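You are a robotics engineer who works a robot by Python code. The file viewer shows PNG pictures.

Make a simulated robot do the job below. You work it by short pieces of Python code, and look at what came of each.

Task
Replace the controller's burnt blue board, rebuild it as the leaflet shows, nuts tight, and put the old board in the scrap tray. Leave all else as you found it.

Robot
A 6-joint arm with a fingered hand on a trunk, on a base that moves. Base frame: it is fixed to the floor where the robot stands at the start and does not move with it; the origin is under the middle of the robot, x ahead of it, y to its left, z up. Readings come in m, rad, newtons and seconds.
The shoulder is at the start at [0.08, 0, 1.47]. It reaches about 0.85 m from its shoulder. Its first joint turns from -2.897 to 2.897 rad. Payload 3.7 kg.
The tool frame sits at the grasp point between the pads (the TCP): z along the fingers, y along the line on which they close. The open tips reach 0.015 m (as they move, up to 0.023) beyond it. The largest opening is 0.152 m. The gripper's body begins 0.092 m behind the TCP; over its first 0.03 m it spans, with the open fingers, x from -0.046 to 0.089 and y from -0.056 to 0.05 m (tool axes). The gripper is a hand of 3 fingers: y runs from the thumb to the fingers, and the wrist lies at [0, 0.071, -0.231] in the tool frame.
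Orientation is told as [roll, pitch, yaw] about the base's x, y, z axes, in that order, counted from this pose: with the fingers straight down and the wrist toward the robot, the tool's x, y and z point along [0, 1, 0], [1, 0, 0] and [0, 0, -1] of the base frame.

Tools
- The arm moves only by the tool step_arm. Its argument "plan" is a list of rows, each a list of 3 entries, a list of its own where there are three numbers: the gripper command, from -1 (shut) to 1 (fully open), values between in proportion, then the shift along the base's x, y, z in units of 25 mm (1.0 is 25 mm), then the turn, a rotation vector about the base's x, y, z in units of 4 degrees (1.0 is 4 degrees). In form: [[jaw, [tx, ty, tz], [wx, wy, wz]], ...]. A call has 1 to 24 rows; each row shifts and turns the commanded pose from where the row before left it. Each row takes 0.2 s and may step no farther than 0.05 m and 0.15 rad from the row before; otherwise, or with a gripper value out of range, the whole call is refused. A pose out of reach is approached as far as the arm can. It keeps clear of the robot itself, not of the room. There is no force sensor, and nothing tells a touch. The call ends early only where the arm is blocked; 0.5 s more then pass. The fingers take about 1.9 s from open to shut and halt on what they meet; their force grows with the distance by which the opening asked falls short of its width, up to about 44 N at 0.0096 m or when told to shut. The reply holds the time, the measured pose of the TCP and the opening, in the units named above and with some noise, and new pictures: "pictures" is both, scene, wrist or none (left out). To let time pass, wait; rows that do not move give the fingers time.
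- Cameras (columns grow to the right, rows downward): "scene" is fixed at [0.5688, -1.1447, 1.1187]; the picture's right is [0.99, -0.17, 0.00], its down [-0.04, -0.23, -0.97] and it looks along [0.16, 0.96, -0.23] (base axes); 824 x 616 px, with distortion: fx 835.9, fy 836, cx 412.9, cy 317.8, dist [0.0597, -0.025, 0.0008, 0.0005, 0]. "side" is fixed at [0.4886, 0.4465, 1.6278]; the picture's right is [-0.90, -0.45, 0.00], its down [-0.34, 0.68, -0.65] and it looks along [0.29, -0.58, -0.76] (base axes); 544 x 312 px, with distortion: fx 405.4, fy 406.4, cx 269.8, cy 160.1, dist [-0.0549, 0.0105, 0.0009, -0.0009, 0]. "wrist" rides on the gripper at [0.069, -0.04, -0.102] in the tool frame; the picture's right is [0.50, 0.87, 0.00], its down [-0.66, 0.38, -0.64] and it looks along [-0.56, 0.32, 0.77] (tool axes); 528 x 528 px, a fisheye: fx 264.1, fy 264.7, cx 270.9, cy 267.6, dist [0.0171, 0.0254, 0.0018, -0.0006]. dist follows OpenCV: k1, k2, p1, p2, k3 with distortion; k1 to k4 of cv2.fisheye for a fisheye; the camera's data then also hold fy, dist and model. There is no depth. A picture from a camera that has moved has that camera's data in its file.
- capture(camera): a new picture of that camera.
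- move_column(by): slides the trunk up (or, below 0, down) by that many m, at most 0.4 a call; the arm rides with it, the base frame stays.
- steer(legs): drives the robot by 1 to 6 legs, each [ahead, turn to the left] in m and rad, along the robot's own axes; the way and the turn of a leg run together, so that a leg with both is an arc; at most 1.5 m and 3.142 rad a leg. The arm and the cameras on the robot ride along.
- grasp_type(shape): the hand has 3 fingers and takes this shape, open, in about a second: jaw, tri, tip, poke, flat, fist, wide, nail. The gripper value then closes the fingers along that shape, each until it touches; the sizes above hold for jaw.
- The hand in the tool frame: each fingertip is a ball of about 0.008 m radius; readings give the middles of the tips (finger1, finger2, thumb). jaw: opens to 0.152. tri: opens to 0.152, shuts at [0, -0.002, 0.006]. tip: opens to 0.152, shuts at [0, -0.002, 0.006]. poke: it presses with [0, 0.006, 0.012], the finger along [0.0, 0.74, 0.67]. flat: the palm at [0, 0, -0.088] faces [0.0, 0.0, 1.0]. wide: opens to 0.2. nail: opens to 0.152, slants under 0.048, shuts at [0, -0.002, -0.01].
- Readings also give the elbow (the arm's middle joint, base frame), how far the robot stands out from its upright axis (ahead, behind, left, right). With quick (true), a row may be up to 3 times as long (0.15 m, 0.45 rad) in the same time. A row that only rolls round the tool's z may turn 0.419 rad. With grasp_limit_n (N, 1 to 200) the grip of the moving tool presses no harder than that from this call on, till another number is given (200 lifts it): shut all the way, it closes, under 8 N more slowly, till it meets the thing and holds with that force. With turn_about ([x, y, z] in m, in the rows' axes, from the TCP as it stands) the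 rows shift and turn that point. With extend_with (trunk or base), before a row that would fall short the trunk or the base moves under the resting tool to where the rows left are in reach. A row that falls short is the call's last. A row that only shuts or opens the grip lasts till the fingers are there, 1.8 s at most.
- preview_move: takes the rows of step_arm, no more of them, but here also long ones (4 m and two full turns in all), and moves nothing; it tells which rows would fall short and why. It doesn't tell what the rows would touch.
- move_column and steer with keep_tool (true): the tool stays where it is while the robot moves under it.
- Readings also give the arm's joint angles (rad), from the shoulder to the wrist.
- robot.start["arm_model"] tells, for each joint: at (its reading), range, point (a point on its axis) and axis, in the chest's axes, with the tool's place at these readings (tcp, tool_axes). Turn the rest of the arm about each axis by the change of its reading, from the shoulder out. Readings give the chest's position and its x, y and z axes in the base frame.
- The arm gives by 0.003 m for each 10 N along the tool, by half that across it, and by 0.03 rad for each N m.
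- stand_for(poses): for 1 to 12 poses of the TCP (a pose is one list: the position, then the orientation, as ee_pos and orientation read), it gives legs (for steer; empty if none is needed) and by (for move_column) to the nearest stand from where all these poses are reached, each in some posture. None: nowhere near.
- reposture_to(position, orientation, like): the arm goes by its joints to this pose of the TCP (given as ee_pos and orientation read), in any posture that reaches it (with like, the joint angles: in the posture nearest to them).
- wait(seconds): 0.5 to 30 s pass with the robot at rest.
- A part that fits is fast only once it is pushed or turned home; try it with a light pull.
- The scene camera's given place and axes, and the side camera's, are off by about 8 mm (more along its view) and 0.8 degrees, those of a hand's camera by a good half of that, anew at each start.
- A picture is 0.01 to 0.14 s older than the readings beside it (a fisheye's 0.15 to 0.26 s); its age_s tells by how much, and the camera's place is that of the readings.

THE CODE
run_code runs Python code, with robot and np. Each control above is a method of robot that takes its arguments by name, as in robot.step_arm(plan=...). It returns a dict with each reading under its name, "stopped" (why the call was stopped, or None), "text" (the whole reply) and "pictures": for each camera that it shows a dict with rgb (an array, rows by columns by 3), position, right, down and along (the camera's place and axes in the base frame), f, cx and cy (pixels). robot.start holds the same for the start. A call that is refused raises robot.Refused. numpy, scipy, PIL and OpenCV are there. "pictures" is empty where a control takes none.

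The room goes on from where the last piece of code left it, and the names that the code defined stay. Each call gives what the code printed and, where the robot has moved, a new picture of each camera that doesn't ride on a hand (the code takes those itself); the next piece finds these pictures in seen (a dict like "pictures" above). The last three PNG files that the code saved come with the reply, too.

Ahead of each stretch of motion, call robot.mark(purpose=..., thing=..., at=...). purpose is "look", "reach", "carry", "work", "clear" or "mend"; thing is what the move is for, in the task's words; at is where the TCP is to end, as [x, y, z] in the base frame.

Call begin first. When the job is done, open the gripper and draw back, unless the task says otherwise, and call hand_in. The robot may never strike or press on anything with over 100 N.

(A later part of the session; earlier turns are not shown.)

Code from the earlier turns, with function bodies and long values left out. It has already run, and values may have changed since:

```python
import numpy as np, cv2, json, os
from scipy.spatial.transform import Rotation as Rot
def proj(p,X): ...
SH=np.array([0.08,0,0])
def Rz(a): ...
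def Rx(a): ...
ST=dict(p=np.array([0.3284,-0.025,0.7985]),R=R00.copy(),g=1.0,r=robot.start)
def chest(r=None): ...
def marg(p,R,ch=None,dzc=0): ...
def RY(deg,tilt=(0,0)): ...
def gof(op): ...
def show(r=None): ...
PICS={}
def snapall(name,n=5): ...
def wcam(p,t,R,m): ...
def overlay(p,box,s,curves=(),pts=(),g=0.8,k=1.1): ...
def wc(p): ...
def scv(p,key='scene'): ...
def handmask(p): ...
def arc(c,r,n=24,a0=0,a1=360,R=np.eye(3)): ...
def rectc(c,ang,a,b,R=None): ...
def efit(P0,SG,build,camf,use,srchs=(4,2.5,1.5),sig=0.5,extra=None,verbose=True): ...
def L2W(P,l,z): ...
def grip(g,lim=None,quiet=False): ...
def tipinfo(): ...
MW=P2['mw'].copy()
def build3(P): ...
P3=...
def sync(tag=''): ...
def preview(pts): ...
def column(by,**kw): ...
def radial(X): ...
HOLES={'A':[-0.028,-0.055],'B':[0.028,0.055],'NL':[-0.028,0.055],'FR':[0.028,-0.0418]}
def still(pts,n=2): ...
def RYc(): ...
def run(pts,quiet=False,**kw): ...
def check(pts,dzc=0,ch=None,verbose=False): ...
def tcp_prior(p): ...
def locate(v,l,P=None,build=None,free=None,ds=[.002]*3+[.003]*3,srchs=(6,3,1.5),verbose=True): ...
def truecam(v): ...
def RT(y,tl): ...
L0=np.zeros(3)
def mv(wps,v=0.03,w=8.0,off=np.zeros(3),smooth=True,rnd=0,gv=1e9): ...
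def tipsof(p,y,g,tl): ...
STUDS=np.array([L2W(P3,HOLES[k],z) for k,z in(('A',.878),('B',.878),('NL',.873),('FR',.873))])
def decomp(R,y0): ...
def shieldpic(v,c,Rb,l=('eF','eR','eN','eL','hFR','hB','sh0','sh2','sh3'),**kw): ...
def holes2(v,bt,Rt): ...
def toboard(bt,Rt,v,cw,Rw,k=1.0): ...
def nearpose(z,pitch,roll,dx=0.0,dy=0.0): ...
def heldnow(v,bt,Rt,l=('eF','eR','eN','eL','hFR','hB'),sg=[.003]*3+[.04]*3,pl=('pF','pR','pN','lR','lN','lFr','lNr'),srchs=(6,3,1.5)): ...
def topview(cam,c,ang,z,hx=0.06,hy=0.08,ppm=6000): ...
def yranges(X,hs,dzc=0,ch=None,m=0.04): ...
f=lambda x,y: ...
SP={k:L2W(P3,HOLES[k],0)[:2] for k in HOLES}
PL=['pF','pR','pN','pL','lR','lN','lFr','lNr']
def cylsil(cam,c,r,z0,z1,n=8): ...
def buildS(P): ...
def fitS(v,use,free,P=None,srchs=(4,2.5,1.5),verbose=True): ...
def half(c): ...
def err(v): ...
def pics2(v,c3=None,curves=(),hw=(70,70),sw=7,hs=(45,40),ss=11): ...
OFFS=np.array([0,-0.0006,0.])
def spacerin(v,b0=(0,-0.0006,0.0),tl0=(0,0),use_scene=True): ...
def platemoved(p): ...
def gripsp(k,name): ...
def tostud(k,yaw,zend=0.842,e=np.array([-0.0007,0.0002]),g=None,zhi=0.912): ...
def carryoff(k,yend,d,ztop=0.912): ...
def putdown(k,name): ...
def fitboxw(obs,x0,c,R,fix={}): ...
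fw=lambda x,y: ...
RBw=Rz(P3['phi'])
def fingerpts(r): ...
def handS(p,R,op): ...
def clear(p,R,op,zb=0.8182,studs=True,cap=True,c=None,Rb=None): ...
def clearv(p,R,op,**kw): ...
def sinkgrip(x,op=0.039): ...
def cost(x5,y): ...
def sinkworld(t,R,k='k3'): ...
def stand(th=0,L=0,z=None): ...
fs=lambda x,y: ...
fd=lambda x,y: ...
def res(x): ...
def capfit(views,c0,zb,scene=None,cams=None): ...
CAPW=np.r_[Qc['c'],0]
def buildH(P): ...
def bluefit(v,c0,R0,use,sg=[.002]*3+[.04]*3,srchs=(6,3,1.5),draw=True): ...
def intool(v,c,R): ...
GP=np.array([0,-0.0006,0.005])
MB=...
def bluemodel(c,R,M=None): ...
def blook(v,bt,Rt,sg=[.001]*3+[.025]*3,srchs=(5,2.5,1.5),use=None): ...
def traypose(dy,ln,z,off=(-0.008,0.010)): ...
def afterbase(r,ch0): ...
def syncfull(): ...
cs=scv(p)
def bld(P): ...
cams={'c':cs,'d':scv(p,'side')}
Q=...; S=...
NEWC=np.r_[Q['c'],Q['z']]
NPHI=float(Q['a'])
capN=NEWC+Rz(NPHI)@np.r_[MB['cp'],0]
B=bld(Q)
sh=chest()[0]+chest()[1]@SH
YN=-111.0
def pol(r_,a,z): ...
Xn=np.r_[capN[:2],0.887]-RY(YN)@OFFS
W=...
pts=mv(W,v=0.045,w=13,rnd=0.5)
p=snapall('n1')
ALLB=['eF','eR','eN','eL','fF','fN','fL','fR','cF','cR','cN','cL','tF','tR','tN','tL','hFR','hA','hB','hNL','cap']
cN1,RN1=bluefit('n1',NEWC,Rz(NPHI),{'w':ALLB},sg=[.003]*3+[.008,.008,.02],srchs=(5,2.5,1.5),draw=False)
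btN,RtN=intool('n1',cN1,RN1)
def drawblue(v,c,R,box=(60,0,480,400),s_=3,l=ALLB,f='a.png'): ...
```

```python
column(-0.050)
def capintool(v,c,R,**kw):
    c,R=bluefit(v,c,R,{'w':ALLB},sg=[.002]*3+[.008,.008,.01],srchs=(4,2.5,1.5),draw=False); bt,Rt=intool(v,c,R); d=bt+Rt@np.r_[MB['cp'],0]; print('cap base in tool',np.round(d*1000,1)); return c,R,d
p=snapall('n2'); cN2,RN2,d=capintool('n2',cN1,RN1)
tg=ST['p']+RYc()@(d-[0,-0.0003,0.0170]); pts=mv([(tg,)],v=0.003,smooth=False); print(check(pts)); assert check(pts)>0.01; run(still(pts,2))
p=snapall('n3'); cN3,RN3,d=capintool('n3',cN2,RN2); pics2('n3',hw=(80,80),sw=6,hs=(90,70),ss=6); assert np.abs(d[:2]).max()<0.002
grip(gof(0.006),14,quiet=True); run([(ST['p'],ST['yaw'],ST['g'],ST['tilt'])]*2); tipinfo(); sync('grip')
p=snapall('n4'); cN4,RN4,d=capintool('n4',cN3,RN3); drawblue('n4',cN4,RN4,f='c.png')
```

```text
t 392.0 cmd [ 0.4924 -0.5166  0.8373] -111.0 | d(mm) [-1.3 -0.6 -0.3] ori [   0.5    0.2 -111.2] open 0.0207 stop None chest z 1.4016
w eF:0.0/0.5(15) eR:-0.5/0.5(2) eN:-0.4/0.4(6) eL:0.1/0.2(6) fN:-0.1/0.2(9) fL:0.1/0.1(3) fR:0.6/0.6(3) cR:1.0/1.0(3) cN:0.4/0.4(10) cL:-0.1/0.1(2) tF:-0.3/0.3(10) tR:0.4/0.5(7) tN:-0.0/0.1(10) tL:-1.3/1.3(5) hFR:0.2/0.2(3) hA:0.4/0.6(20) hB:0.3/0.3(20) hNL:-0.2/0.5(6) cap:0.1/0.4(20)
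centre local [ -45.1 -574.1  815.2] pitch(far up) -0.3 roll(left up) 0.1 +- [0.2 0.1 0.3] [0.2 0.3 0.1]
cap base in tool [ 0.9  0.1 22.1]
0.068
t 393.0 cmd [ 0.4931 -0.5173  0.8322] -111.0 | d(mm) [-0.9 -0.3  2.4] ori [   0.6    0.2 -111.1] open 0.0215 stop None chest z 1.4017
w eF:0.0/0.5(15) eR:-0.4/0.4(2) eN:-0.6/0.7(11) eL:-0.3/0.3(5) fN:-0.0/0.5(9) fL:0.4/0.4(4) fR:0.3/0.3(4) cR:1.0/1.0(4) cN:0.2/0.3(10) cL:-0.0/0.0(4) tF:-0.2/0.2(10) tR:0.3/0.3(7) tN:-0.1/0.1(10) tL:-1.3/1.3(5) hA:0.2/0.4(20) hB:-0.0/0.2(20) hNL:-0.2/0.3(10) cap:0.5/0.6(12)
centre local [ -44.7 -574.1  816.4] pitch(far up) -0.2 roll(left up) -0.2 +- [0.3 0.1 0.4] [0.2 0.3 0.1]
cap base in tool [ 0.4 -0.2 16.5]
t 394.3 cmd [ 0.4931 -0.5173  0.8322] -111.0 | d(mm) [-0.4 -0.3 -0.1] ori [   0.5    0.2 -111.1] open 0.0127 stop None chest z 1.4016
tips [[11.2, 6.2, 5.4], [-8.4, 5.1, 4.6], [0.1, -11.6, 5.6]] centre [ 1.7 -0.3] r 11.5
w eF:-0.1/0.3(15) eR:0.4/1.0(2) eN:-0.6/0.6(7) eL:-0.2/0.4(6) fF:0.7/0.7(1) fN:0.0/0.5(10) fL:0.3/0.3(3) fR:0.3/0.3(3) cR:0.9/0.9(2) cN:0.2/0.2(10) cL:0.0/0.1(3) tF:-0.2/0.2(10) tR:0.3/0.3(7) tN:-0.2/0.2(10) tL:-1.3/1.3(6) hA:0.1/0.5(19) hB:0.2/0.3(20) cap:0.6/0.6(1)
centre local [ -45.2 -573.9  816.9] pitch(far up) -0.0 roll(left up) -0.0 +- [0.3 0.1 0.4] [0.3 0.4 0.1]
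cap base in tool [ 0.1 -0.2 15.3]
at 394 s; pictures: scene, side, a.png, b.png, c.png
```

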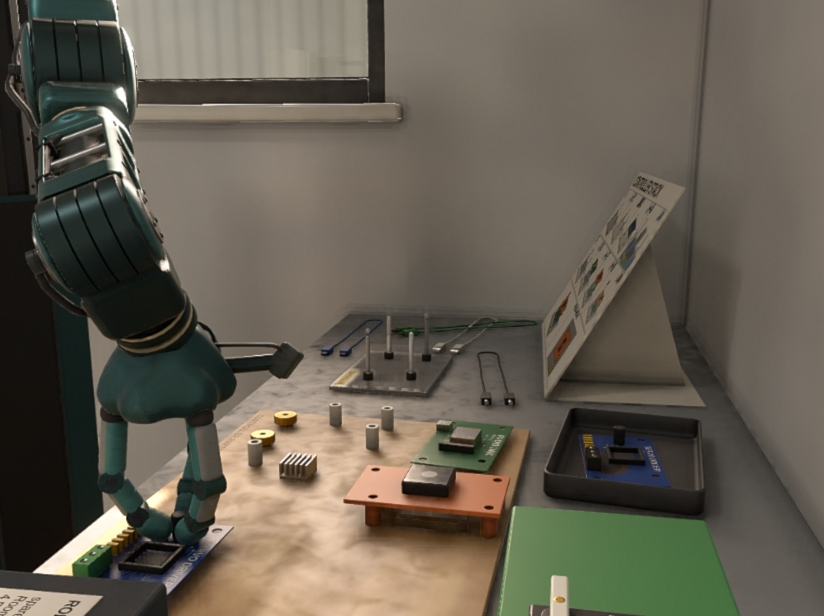

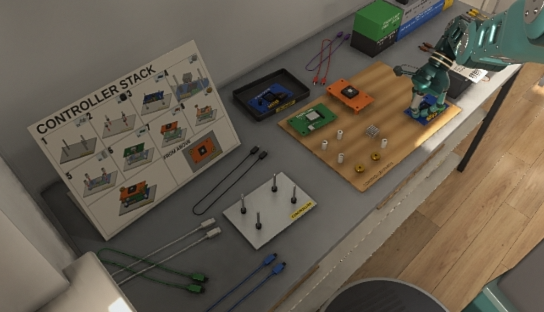

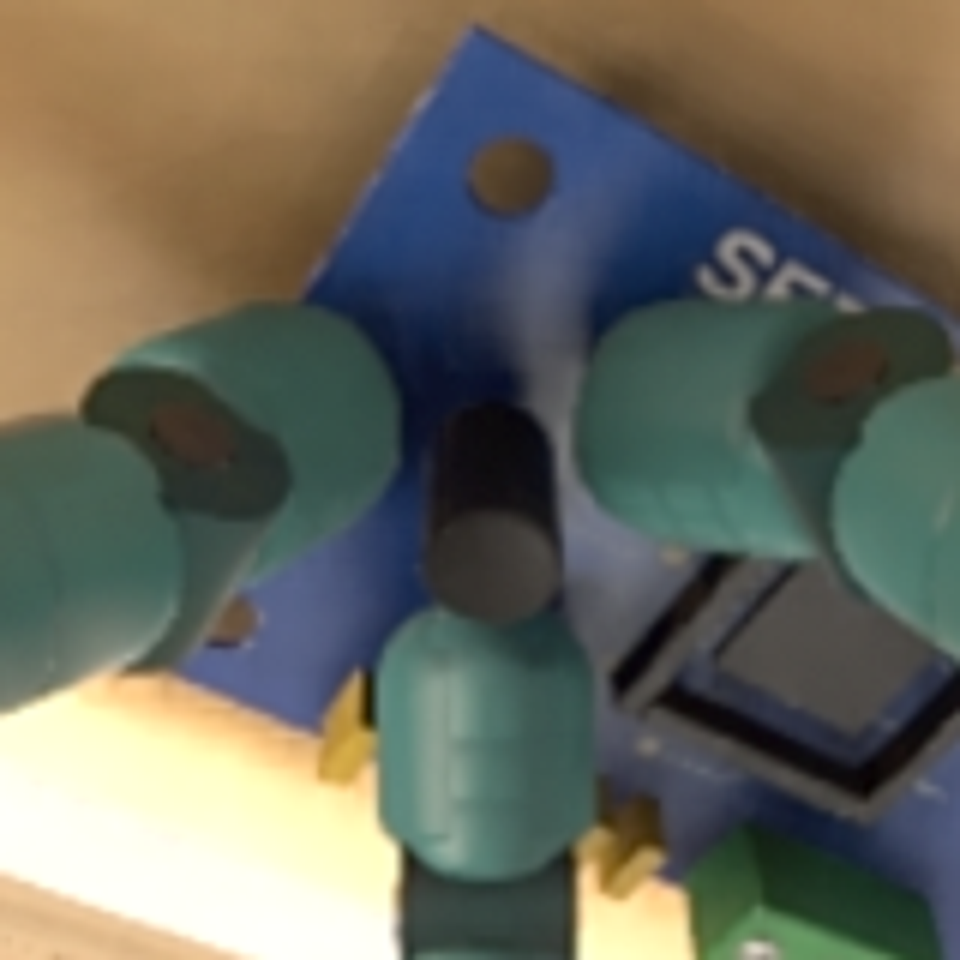

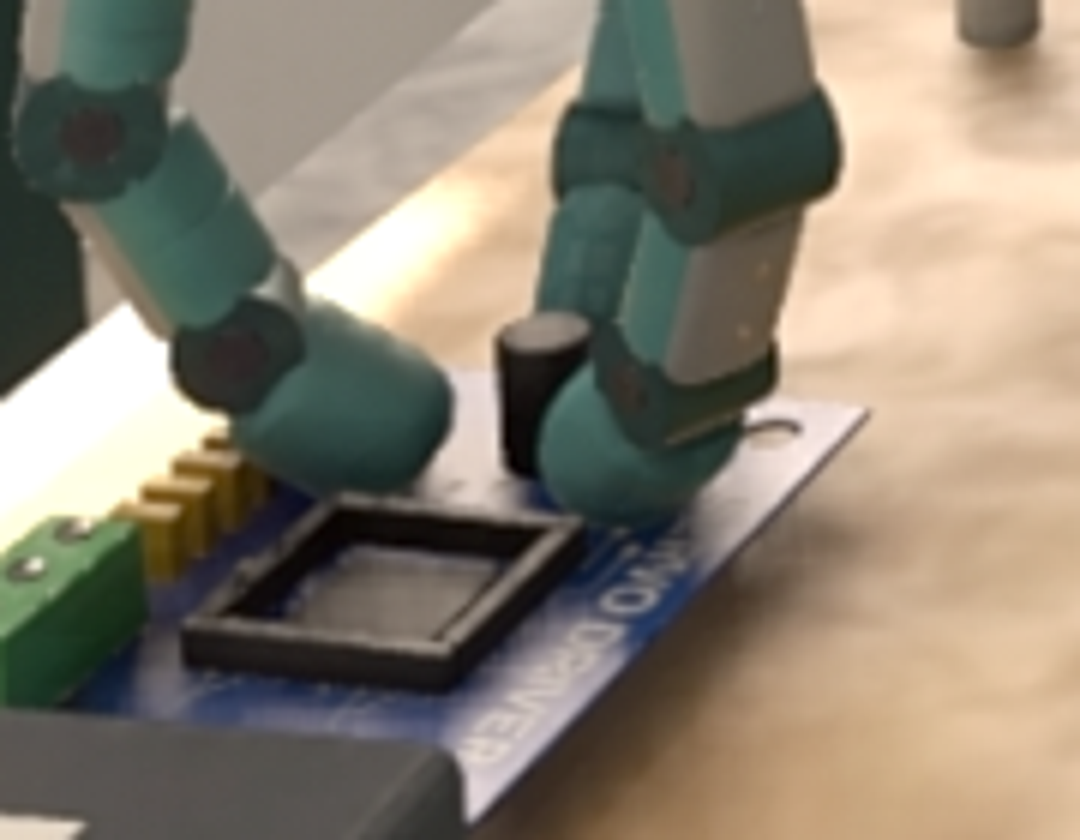

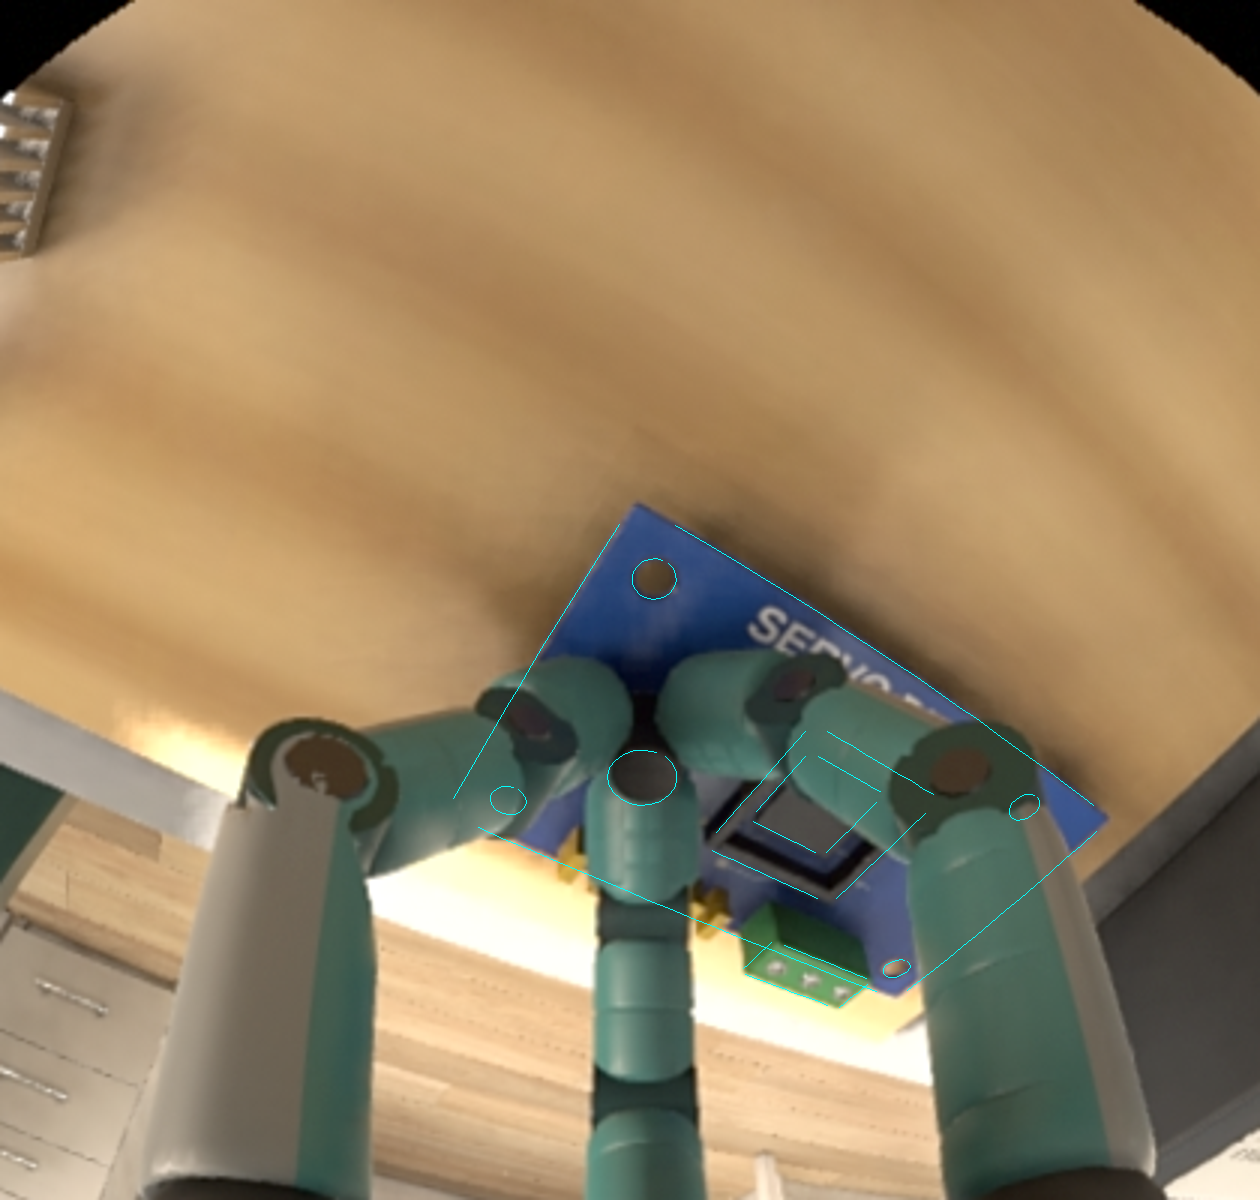

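```python
robot.mark(purpose='carry',thing='new blue board',at=[*map(float,CAPW[:2]),0.835])
btN,RtN=intool('n4',cN4,RN4)
column(0.074); tipinfo()
p=snapall('n5'); t,R=tcp_prior(p); g_=t+R@GP; Rr=Rz(NPHI)@Rx(np.radians(3.5))@Rz(-NPHI)
UN={'w':ALLB,'c':['eF','eL','eR','hB','hFR','hA','fR','fF','tR','tF']}
cN5,RN5=bluefit('n5',g_+Rr@(t+R@btN-g_),Rr@R@RtN,{'w':ALLB},sg=[.002]*3+[.05]*3,srchs=(7,4,2,1.5),draw=False); drawblue('n5',cN5,RN5,box=(180,130,470,370),s_=4)
B=bluemodel(cN5,RN5); u=proj(scv(p),cN5)[0].astype(int); overlay(scv(p),(u[0]-120,u[1]-70,u[0]+110,u[1]+70),5,[B[k][0] for k in UN['c']]).save('b.png')
bt,Rt=intool('n5',cN5,RN5); print('cap base in tool',np.round((bt+Rt@np.r_[MB['cp'],0])*1000,1))
```

```text
sync column [-0.3  0.6 -0.1]
t 395.8 cmd [ 0.4927 -0.5167  0.9061] -111.0 | d(mm) [ 0.9 -1.6  0.1] ori [   0.5    0.2 -111.1] open 0.0127 stop None chest z 1.4757
tips [[11.2, 6.2, 5.4], [-8.4, 5.1, 4.6], [0.1, -11.6, 5.6]] centre [ 1.7 -0.3] r 11.5
w eF:-0.1/0.1(15) eR:-0.3/0.3(1) eN:-0.4/0.6(8) eL:-0.2/0.2(7) fF:0.1/0.1(1) fN:0.1/0.1(10) fL:0.3/0.3(3) fR:0.4/0.4(3) cR:1.3/1.3(2) cN:0.5/0.6(10) cL:0.2/0.2(2) tF:-0.5/0.5(2) tR:0.4/0.4(7) tN:0.0/0.1(10) tL:-1.0/1.0(7) hA:-0.2/0.4(16) hB:-0.1/0.2(20) cap:0.5/0.5(1)
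centre local [ -45.4 -574.   890.2] pitch(far up) -0.6 roll(left up) 0.9 +- [0.4 0.2 0.6] [0.4 0.6 0.1]
cap base in tool [ 0.3  0.  15.4]
at 396 s; pictures: scene, side, a.png, b.png
```

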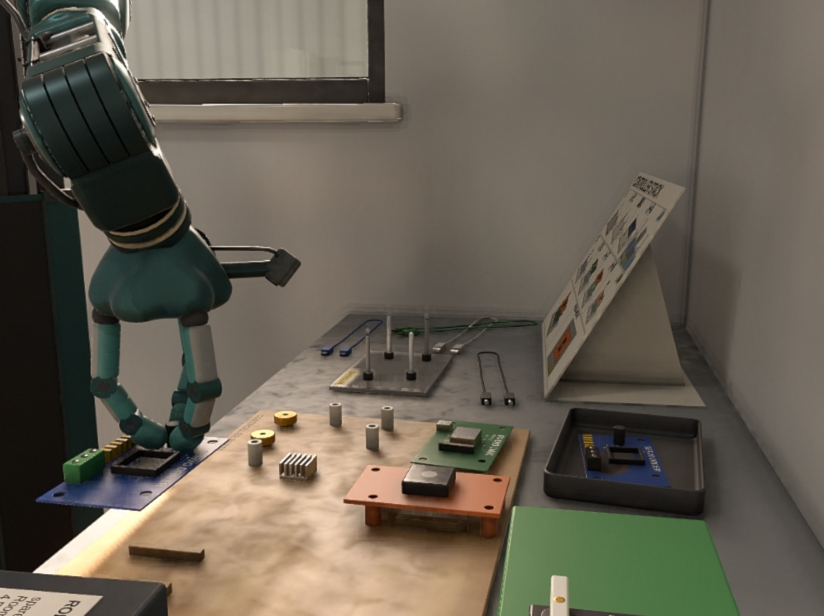

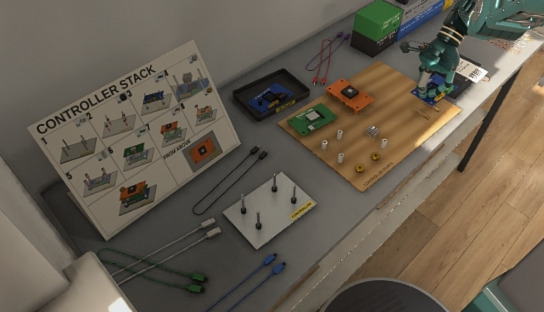

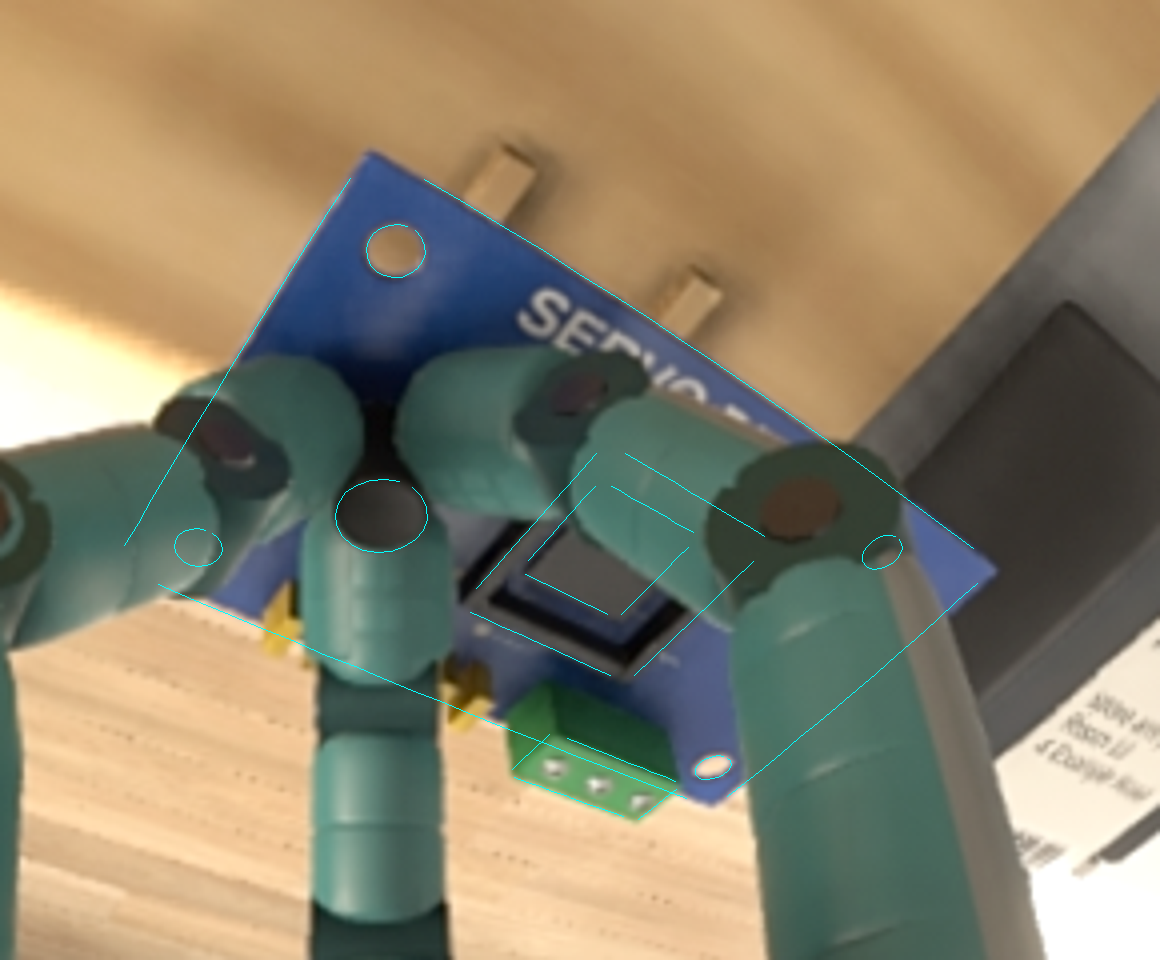

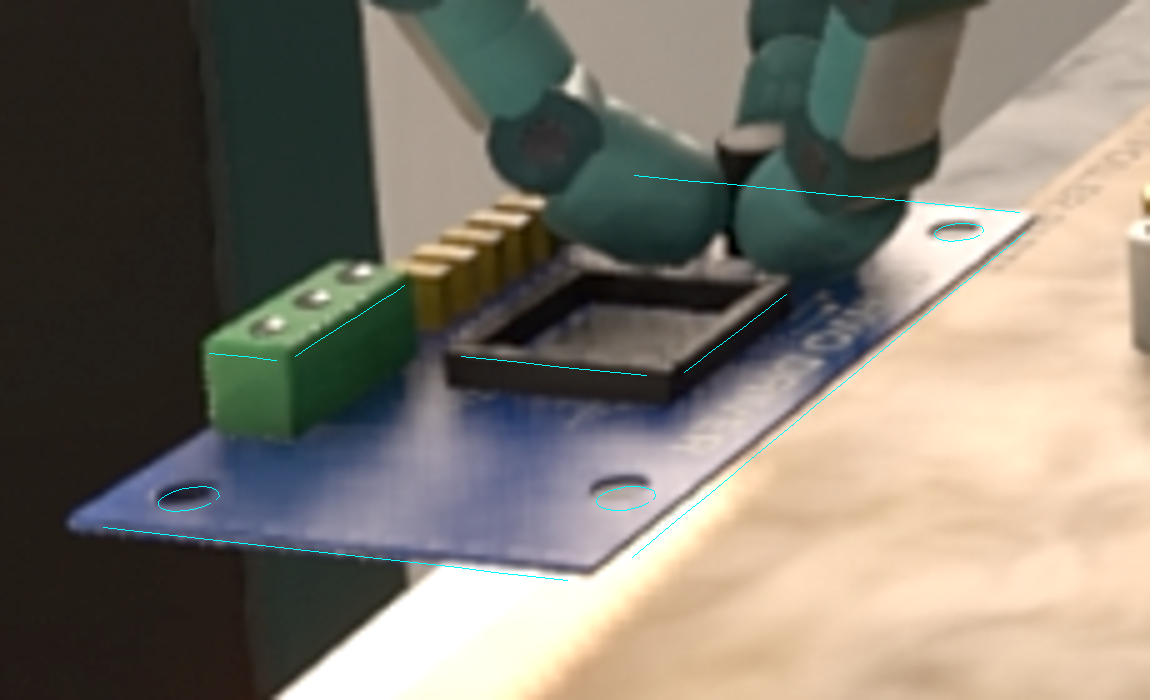

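```python
def plain(bt,Rt,cw,Rw,e=np.zeros(3)):
    Rn=Rw@Rt.T; y,l=decomp(Rn,ST['yaw']); return cw-Rn@bt-e,y,l
ch0=chest(); r=robot.steer(legs=[[0.0,float(np.radians(35.3))]]); afterbase(r,ch0); print(r['stopped'],r['clock'],r['robot x, y, heading'],r['chest position']); syncfull(); show()
pa,ya,la=plain(bt,Rt,L2W(P3,[0,0],0.889),RBw,e=np.array([-0.0005,0,0.001])); print(pa,ya,la)
p0=ST['p'].copy(); mid=(p0+pa)/2+[0.012,0,0.012]
pts=mv([(mid,(ST['yaw']+ya)/2-4,None,None,0.032),(pa+[0,-0.01,0.008],ya,None,la,0.032),(pa,None,None,None,0.008)],w=7,rnd=0.8); print(len(pts),[round(marg(x_[0],RT(x_[1],x_[3]))[1],2) for x_ in pts]); assert check(pts)>0.02
run(still(pts,3)); sync('over')
p=snapall('n6'); Q,t,R=locate('n6',PL,P3,build3,ds=[.002]*3+[.003,.003,.005])
B3=build3(P3); overlay(truecam('n6'),(130,70,490,390),3,[B3[k][0] for k in PL],pts=STUDS).save('c.png')
cN6,RN6=bluefit('n6',t+R@bt,R@Rt,{'w':ALLB,'c':['eR','eF','fR']},sg=[.001]*3+[.02]*3,srchs=(4,2,1.5)); drawblue('n6',cN6,RN6,box=(180,130,470,370),s_=4)
bt,Rt=intool('n6',cN6,RN6); x=holes2('n6',bt,Rt)
```

```text
None 398.5 [0.2972, -0.0496, -0.01] [0.2963, -0.0502, 1.4756]
syncfull [-1.2  0.1  0.3] -75.56
t 398.5 cmd [ 0.7269 -0.3148  0.9063] -75.6 | d(mm) [-0.7 -0.5 -0.8] ori [  0.4   0.3 -75.6] open 0.0124 stop None chest z 1.4756
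[ 0.7559 -0.004   0.9034] -110.9800220651064 [-0.9697 -0.5488  0.    ]
13 [np.float64(0.09), np.float64(0.06), np.float64(0.06), np.float64(0.09), np.float64(0.13), np.float64(0.19), np.float64(0.25), np.float64(0.32), np.float64(0.39), np.float64(0.47), np.float64(0.53), np.float64(0.56), np.float64(0.57)]
t 402.2 cmd [ 0.7559 -0.004   0.9034] -111.0 | d(mm) [ 1.9  1.3 -1.2] ori [   1.5   -0.4 -110.6] open 0.0127 stop None chest z 1.4756
sync over [ 0.5 -0.3  0.2]
n6 pF:0.0/0.0(20) pR:-0.4/0.4(5) pN:0.3/0.4(8) pL:0.0/0.1(14) lR:1.0/1.0(7) lN:-0.1/0.1(16) lFr:-0.6/0.6(3) lNr:-0.2/0.2(5)
n6 true-cmd mm [ 1.29  0.07 -0.93] +- [0.31 0.34 0.54] rot deg [ 0.03 -0.51  0.24]
w eF:0.1/0.1(13) eR:-0.3/0.3(1) eN:-0.3/0.9(7) eL:-0.2/0.2(6) fN:-0.2/0.3(10) fL:0.2/0.2(3) fR:0.4/0.4(3) cR:1.0/1.0(2) cN:0.4/0.4(10) cL:0.9/0.9(3) tF:-0.4/0.4(10) tR:0.6/0.6(6) tN:0.0/0.1(10) tL:-1.5/1.5(7) hA:-0.9/0.9(20) hB:-0.4/0.5(20)
c eR:-0.0/0.5(14) eF:0.0/0.5(19) fR:0.0/0.1(7)
centre local [  2.6   0.5 887.1] pitch(far up) 1.1 roll(left up) 0.0 +- [0.2 0.1 0.3] [0.4 0.3 0.1]
A[2.7, 0.4, 886.6] B[2.5, 0.5, 887.6] NL[2.6, 0.4, 886.6] FR[2.6, 0.5, 887.6] | shift mm [2.6  0.47] yaw 0.05
at 402 s; pictures: scene, side, c.png, b.png, a.png
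```

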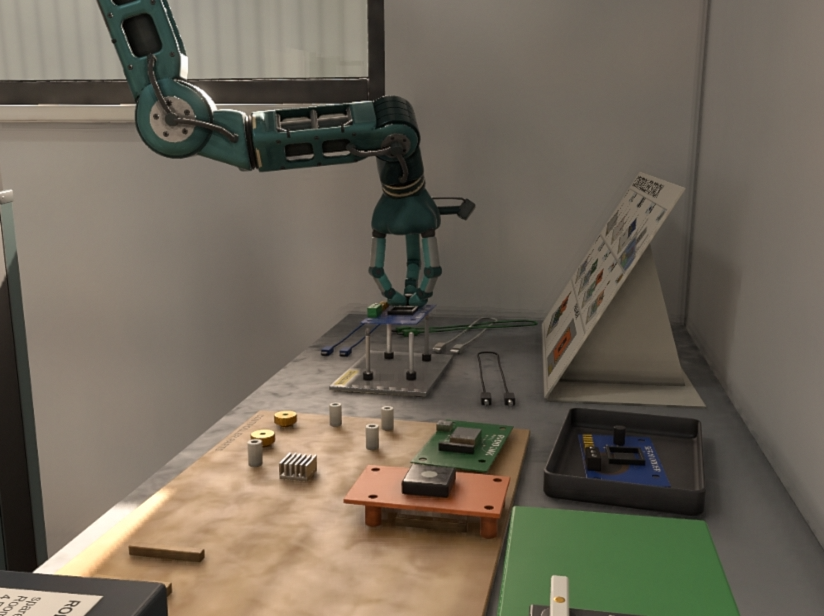

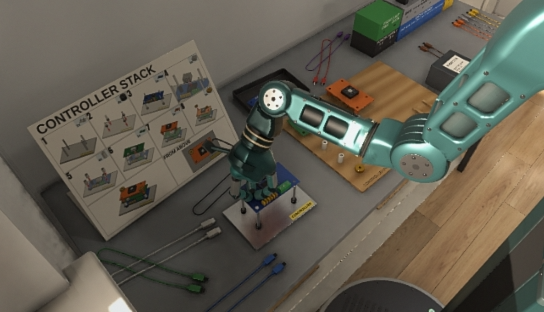

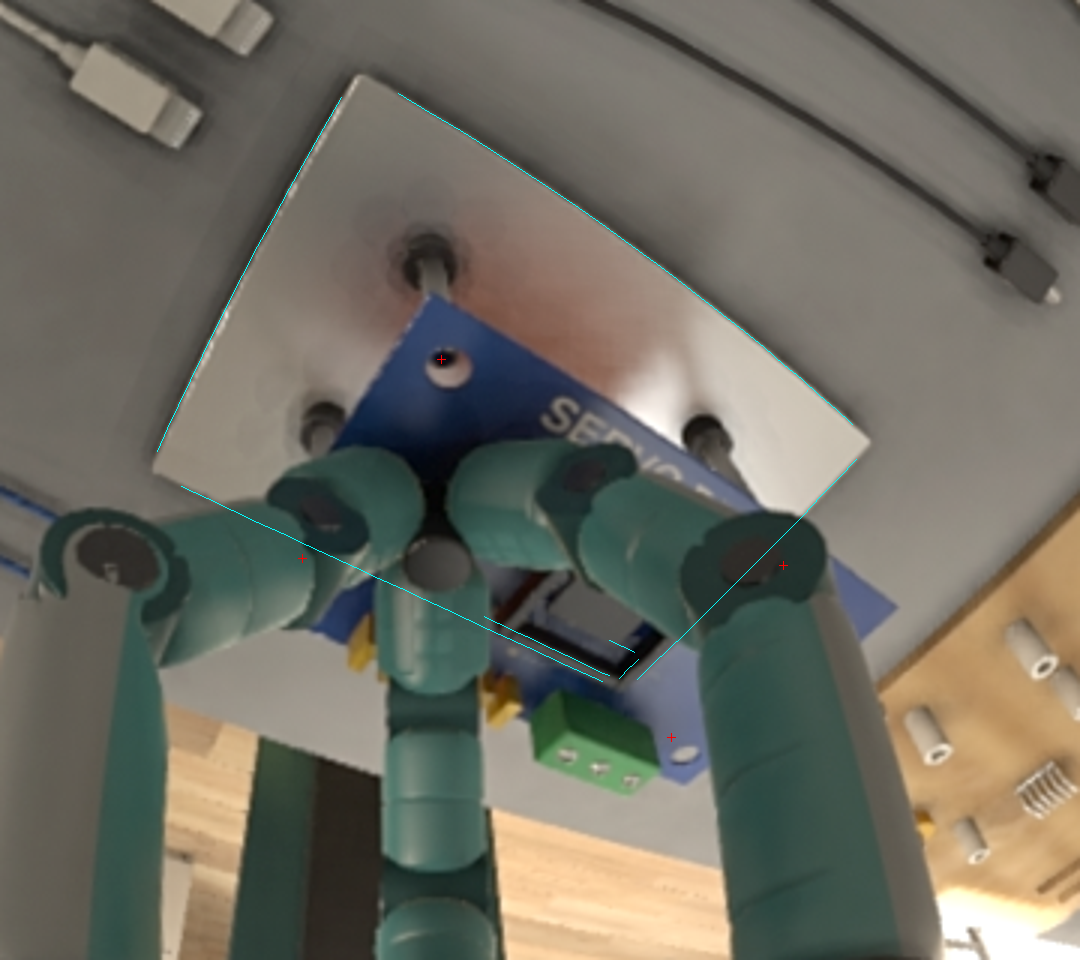

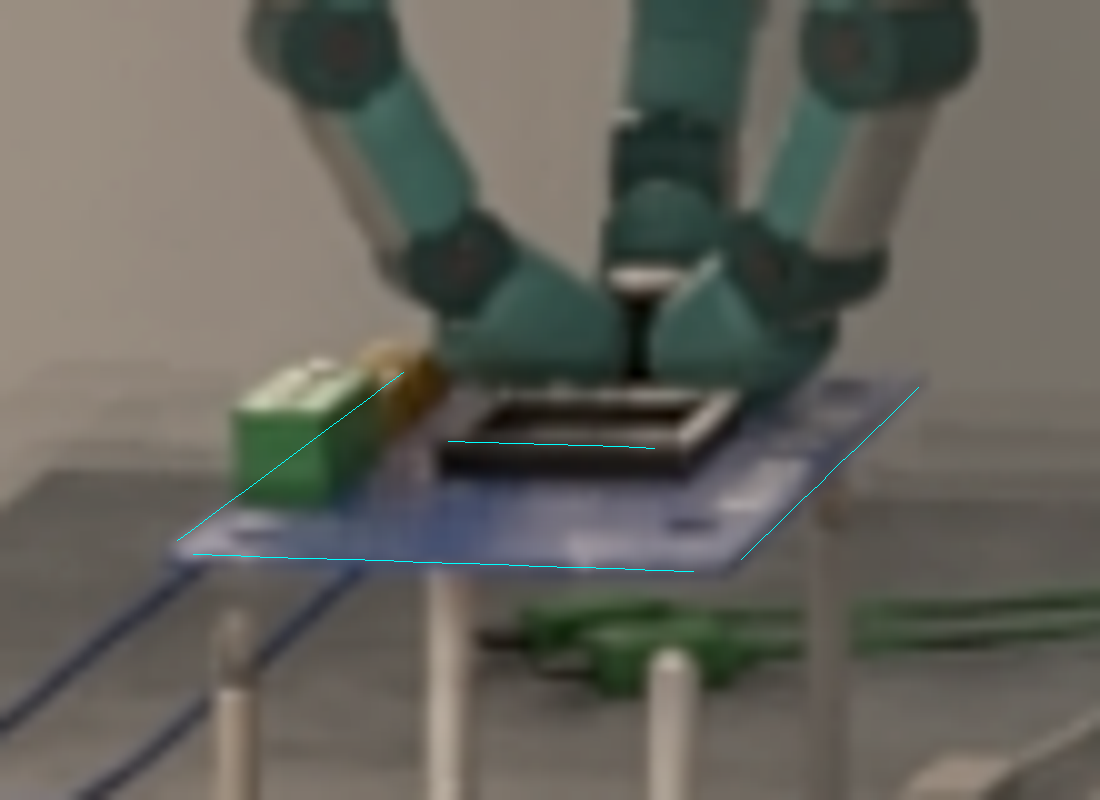

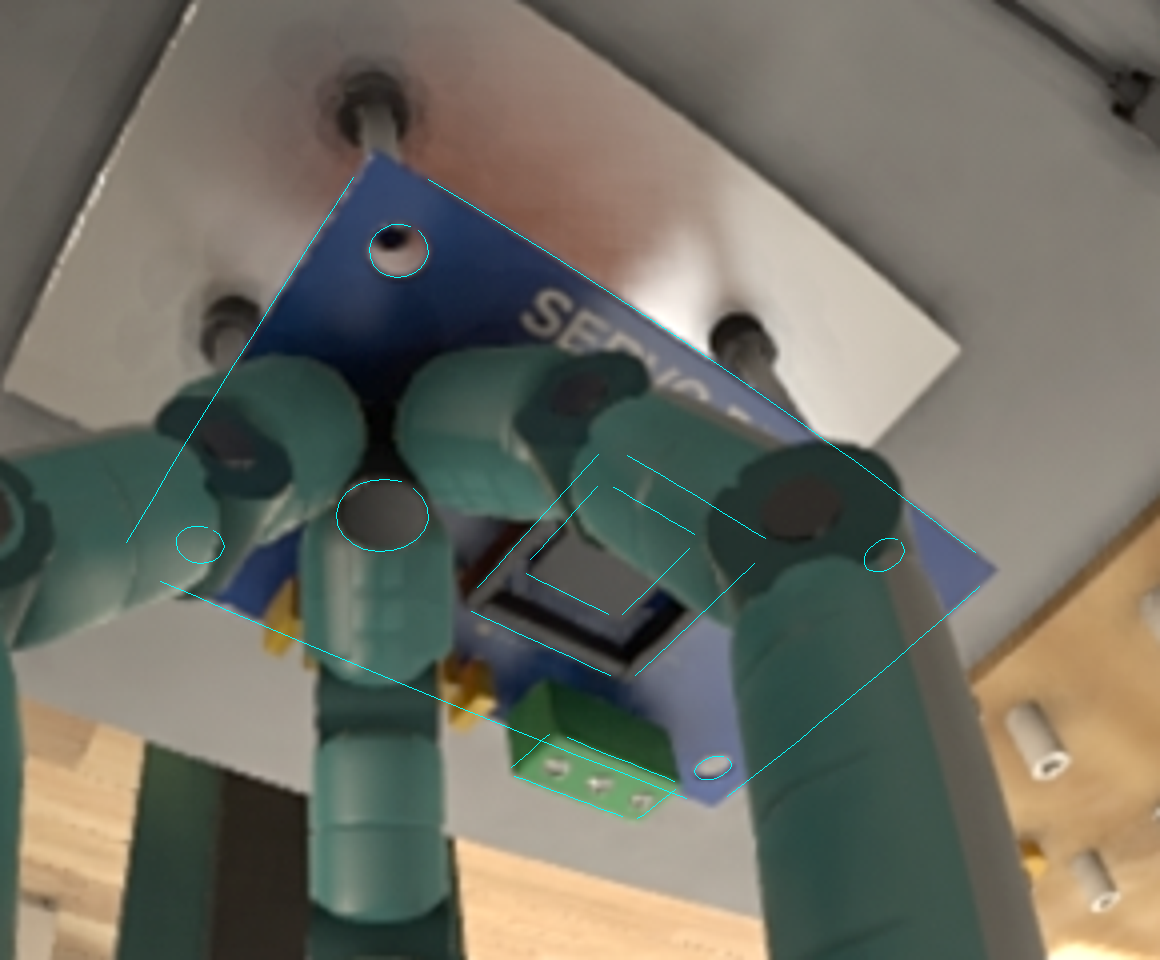

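```python
TIPZ=dict(A=0.8775,B=0.8775,NL=0.8725,FR=0.8725)
def polymask(cam,polys,holes=()):
    m=np.zeros(cam['rgb'].shape[:2],np.uint8)
    for P_ in polys: cv2.fillPoly(m,[np.round(proj(cam,P_)*8).astype(np.int32)],1,shift=3)
    m=cv2.dilate(m,np.ones((7,7),np.uint8))
    for P_ in holes: cv2.fillPoly(m,[np.round(proj(cam,P_)*8).astype(np.int32)],0,shift=3)
    return m>0
def outline(c,R,a=0.076,b=0.13):
    k=rectc(c,0,a,b,R); return np.concatenate([np.linspace(k[i],k[(i+1)%4],10) for i in range(4)])
def joint(v,bt,Rt,model,useb,usec=('eR','eF'),zlo=0.819,zhi=0.868,sgb=[.001]*3+[.015]*3,srchs=(4,2,1.5),tips=('B',),plate=PL,extra=None,box=None,sc=4,verbose=True):
    p=PICS[v]; t0,R0=tcp_prior(p); cs=scv(p)
    def un(P):
        t=t0+P['d'][:3]; R=Rot.from_rotvec(P['d'][3:]).as_matrix()@R0; b=bt+P['b'][:3]; Rb=Rot.from_rotvec(P['b'][3:]).as_matrix()@Rt; return t,R,b,Rb
    cam0=wcam(p,t0,R0,MW); hm=handmask(cam0); c_,R_=t0+R0@bt,R0@Rt
    mk=polymask(cam0,[outline(c_,R_)],[arc(c_+R_@np.r_[HOLES[k],0],0.0028,12,R=R_)[0] for k in tips])|hm
    W=build3(P3); W={k:W[k] for k in plate}
    for k in HOLES: W['st'+k]=cylsil(cam0,SP[k],0.003,zlo,zhi,10); W['tip'+k]=arc([*SP[k],TIPZ[k]],0.0016,10)
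    if extra: W.update(extra)
    def bld(P):
        t,R,b,Rb=un(P); B={'_'+k:x_ for k,x_ in W.items()}; B.update(model(t+R@b,R@Rb)); return B
    def cf(P,k):
        if k=='c': return cs
        t,R,_,_=un(P); c=wcam(p,t,R,MW); c['mask']=mk if k=='env' else hm; return c
    use={'env':['_'+k for k in W if not k.startswith('tip') or k[3:] in tips],'w':list(useb)}
    if usec: use['c']=list(usec)
    Q,S=efit(dict(d=np.zeros(6),b=np.zeros(6)),dict(d=[.0015]*3+[.003,.003,.005],b=sgb),bld,cf,use,srchs=srchs,verbose=verbose)
    t,R,b,Rb=un(Q); p['pose']=(t,R); Rl=RBw.T@R@Rb
    print(v,'true-cmd',np.round((t-p['cmd'][0])*1000,1),'+-',np.round(S['d'][:3]*1000,1),'| pitch',round(np.degrees(np.arcsin(Rl[2,0])),1),'roll',round(np.degrees(np.arcsin(Rl[2,1])),1),'| moved in hand',np.round(Q['b'][:3]*1000,1),np.round(np.degrees(Q['b'][3:]),1))
    B=bld(Q); cw=cf(Q,'w'); cv_=[B[k][0] for k in useb]+[(B['_'+k][0],(255,255,0)) for k in W if k[:2]!='st' and (not k.startswith('tip') or k[3:] in tips)]
    overlay(cw,box or (180,90,470,370),sc,cv_).save('a.png')
    u=proj(cs,t+R@b)[0].astype(int); overlay(cs,(u[0]-55,u[1]-35,u[0]+55,u[1]+45),10,[B[k][0] for k in usec]).save('b.png')
    return b,Rb,holes2(v,b,Rb)
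NB_=['eF','eR','eN','eL','fN','fL','fR','cN','tR','tN','hA','hB','cap']
bt,Rt,x=joint('n6',bt,Rt,bluemodel,NB_,usec=('eR','eF','fR','tR','hA','hFR'))
```

```text
env _pF:-0.0/0.1(20) _pR:-0.1/0.1(3) _pN:-0.5/0.5(2) _pL:0.1/0.1(14) _stB:-0.3/0.3(4) _tipB:0.4/0.4(6) _stNL:0.0/0.0(1) _stFR:-0.1/0.1(3)
w eF:0.0/0.2(13) eR:-0.3/0.3(1) eN:-0.3/0.8(7) eL:-0.2/0.2(6) fN:-0.1/0.2(10) fL:0.1/0.1(3) fR:0.5/0.5(3) cN:0.5/0.5(10) tR:0.6/0.6(6) tN:0.1/0.1(10) hA:-0.9/0.9(20) hB:-0.4/0.4(20)
c eR:0.4/0.6(14) eF:-0.0/0.6(20) fR:0.2/0.2(7) tR:-0.4/0.4(7) hA:-0.0/0.1(18) hFR:-0.2/0.4(20)
n6 true-cmd [ 1.5  0.4 -0.6] +- [0.2 0.3 0.4] | pitch 0.7 roll -0.2 | moved in hand [-0.1  0.1  0.2] [-0.  -0.3 -0. ]
A[2.7, 0.7, 887.1] B[2.6, 0.8, 887.5] NL[2.6, 0.7, 886.8] FR[2.7, 0.8, 887.8] | shift mm [2.63 0.71] yaw 0.08
at 402 s; pictures: a.png, b.png
```

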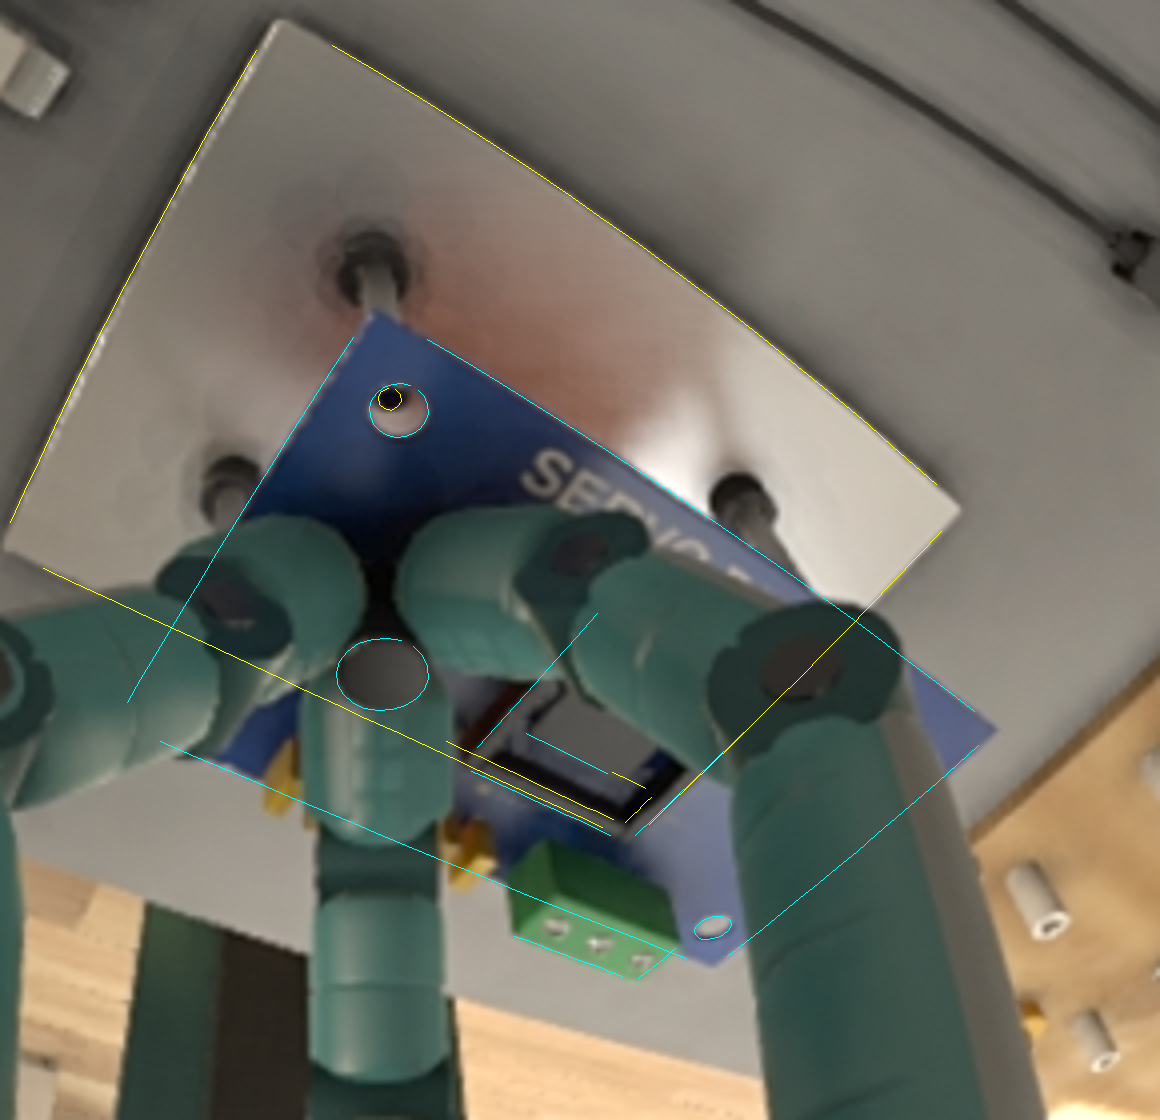

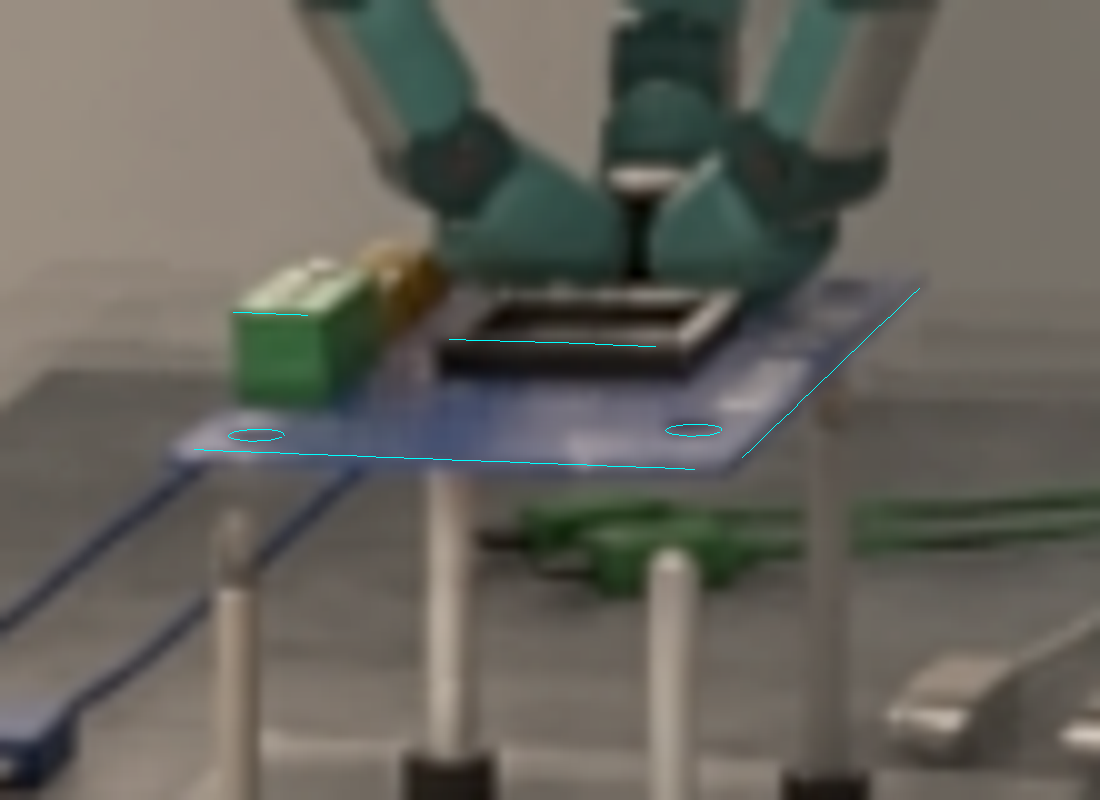

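```python
import inspect
print(NB_)
p,y,l=toboard(bt,Rt,'n6',L2W(P3,[0,0],0.8815),RBw); print(p,y,l, ST['p'])
t,R=PICS['n6']['pose']; print(t+R@bt, err('n6'))
from PIL import Image
Image.fromarray(PICS['n6']['rgb']).resize((1056,1056)).save('a.png')
```

```text
['eF', 'eR', 'eN', 'eL', 'fN', 'fL', 'fR', 'cN', 'tR', 'tN', 'hA', 'hB', 'cap']
[ 0.7539 -0.0042  0.8979] -111.06150854942928 [-0.5212  0.0691  0.    ] [ 0.7564 -0.0044  0.9036]
[ 0.7397 -0.0426  0.8873] [ 0.0015  0.0004 -0.0006]
at 402 s; pictures: a.png
```

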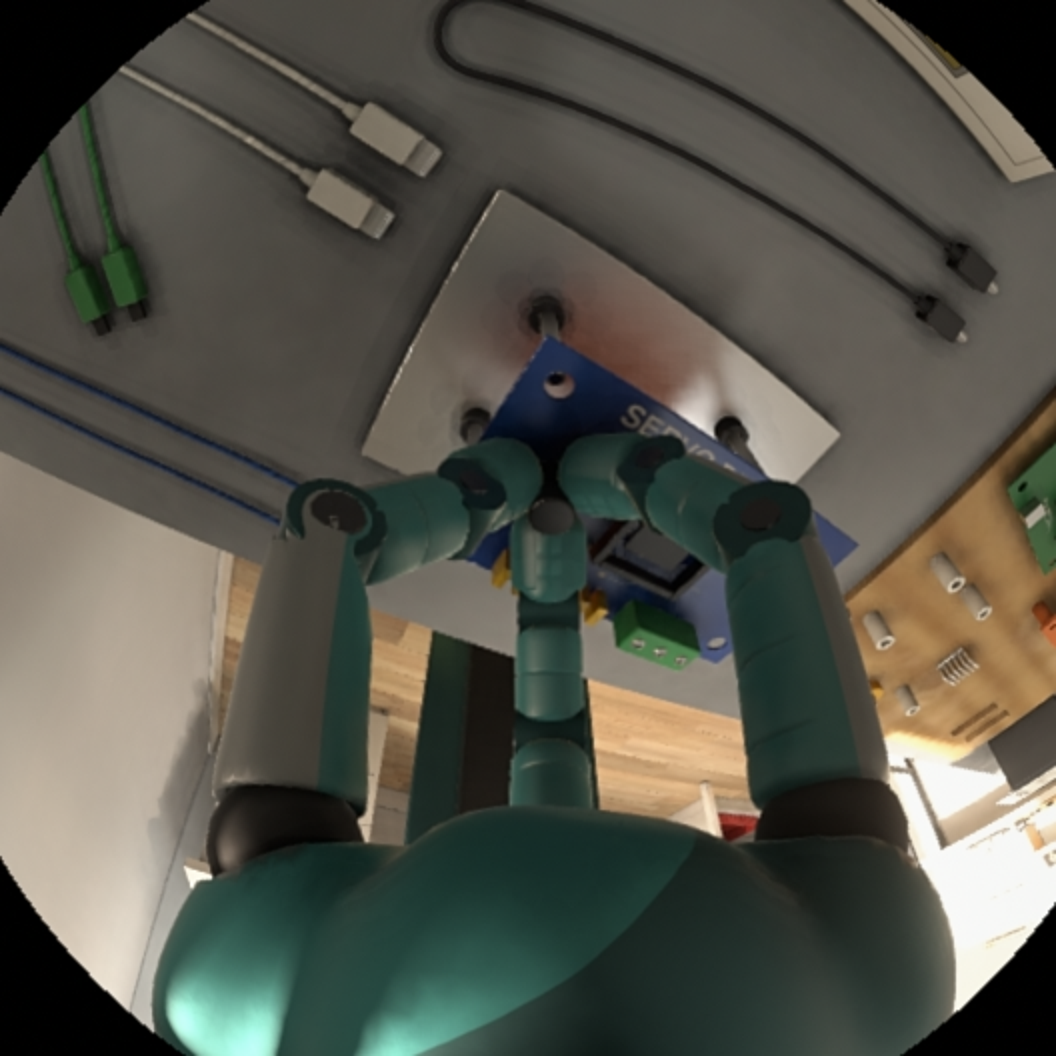

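```python
robot.mark(purpose='carry',thing='new blue board',at=[0.754,-0.004,0.834])
run(still(mv([(p,y,None,l)],v=0.004),2))
snapall('n7')
bt,Rt,o=joint('n7',bt,Rt,bluemodel,NB_,usec=('eR','eF','fR','tR','hA','hFR'))
print(o)
```

```text
t 403.5 cmd [ 0.7539 -0.0042  0.8979] -111.1 | d(mm) [ 0.2  0.6 -0. ] ori [   0.6   -0.1 -110.8] open 0.0128 stop None chest z 1.4756
env _pF:-0.0/0.1(20) _pR:0.0/0.0(4) _pN:-0.3/0.3(2) _pL:0.0/0.0(14) _stB:-0.0/0.2(10) _tipB:-0.2/0.4(3) _stNL:0.3/0.3(1) _stFR:0.0/0.1(6)
w eF:-0.1/0.2(13) eR:-0.3/0.3(1) eN:-0.4/0.6(6) eL:-0.1/0.1(6) fN:0.1/0.2(10) fL:0.1/0.2(3) fR:0.6/0.6(3) cN:0.4/0.4(9) tR:0.7/0.7(6) tN:0.1/0.1(10) hA:-0.8/0.8(20) hB:-0.2/0.3(20) cap:-0.2/0.2(3)
c eR:-0.1/0.4(14) eF:-0.2/0.7(20) fR:0.3/0.3(7) tR:-0.4/0.4(7) hA:-0.2/0.2(19) hFR:-0.4/0.5(20)
n7 true-cmd [ 0.3 -0.1  0.3] +- [0.2 0.2 0.3] | pitch 0.0 roll 0.2 | moved in hand [-0.2  0.   0.3] [-0.   0.1  0.2]
A[-1.5, -0.7, 881.8] B[-1.0, -1.0, 882.1] NL[-1.0, -0.7, 882.1] FR[-1.4, -1.0, 881.8] | shift mm [-1.23 -0.85] yaw -0.29
[-0.0012 -0.0009 -0.005 ]
at 404 s; pictures: scene, side, a.png, b.png
```

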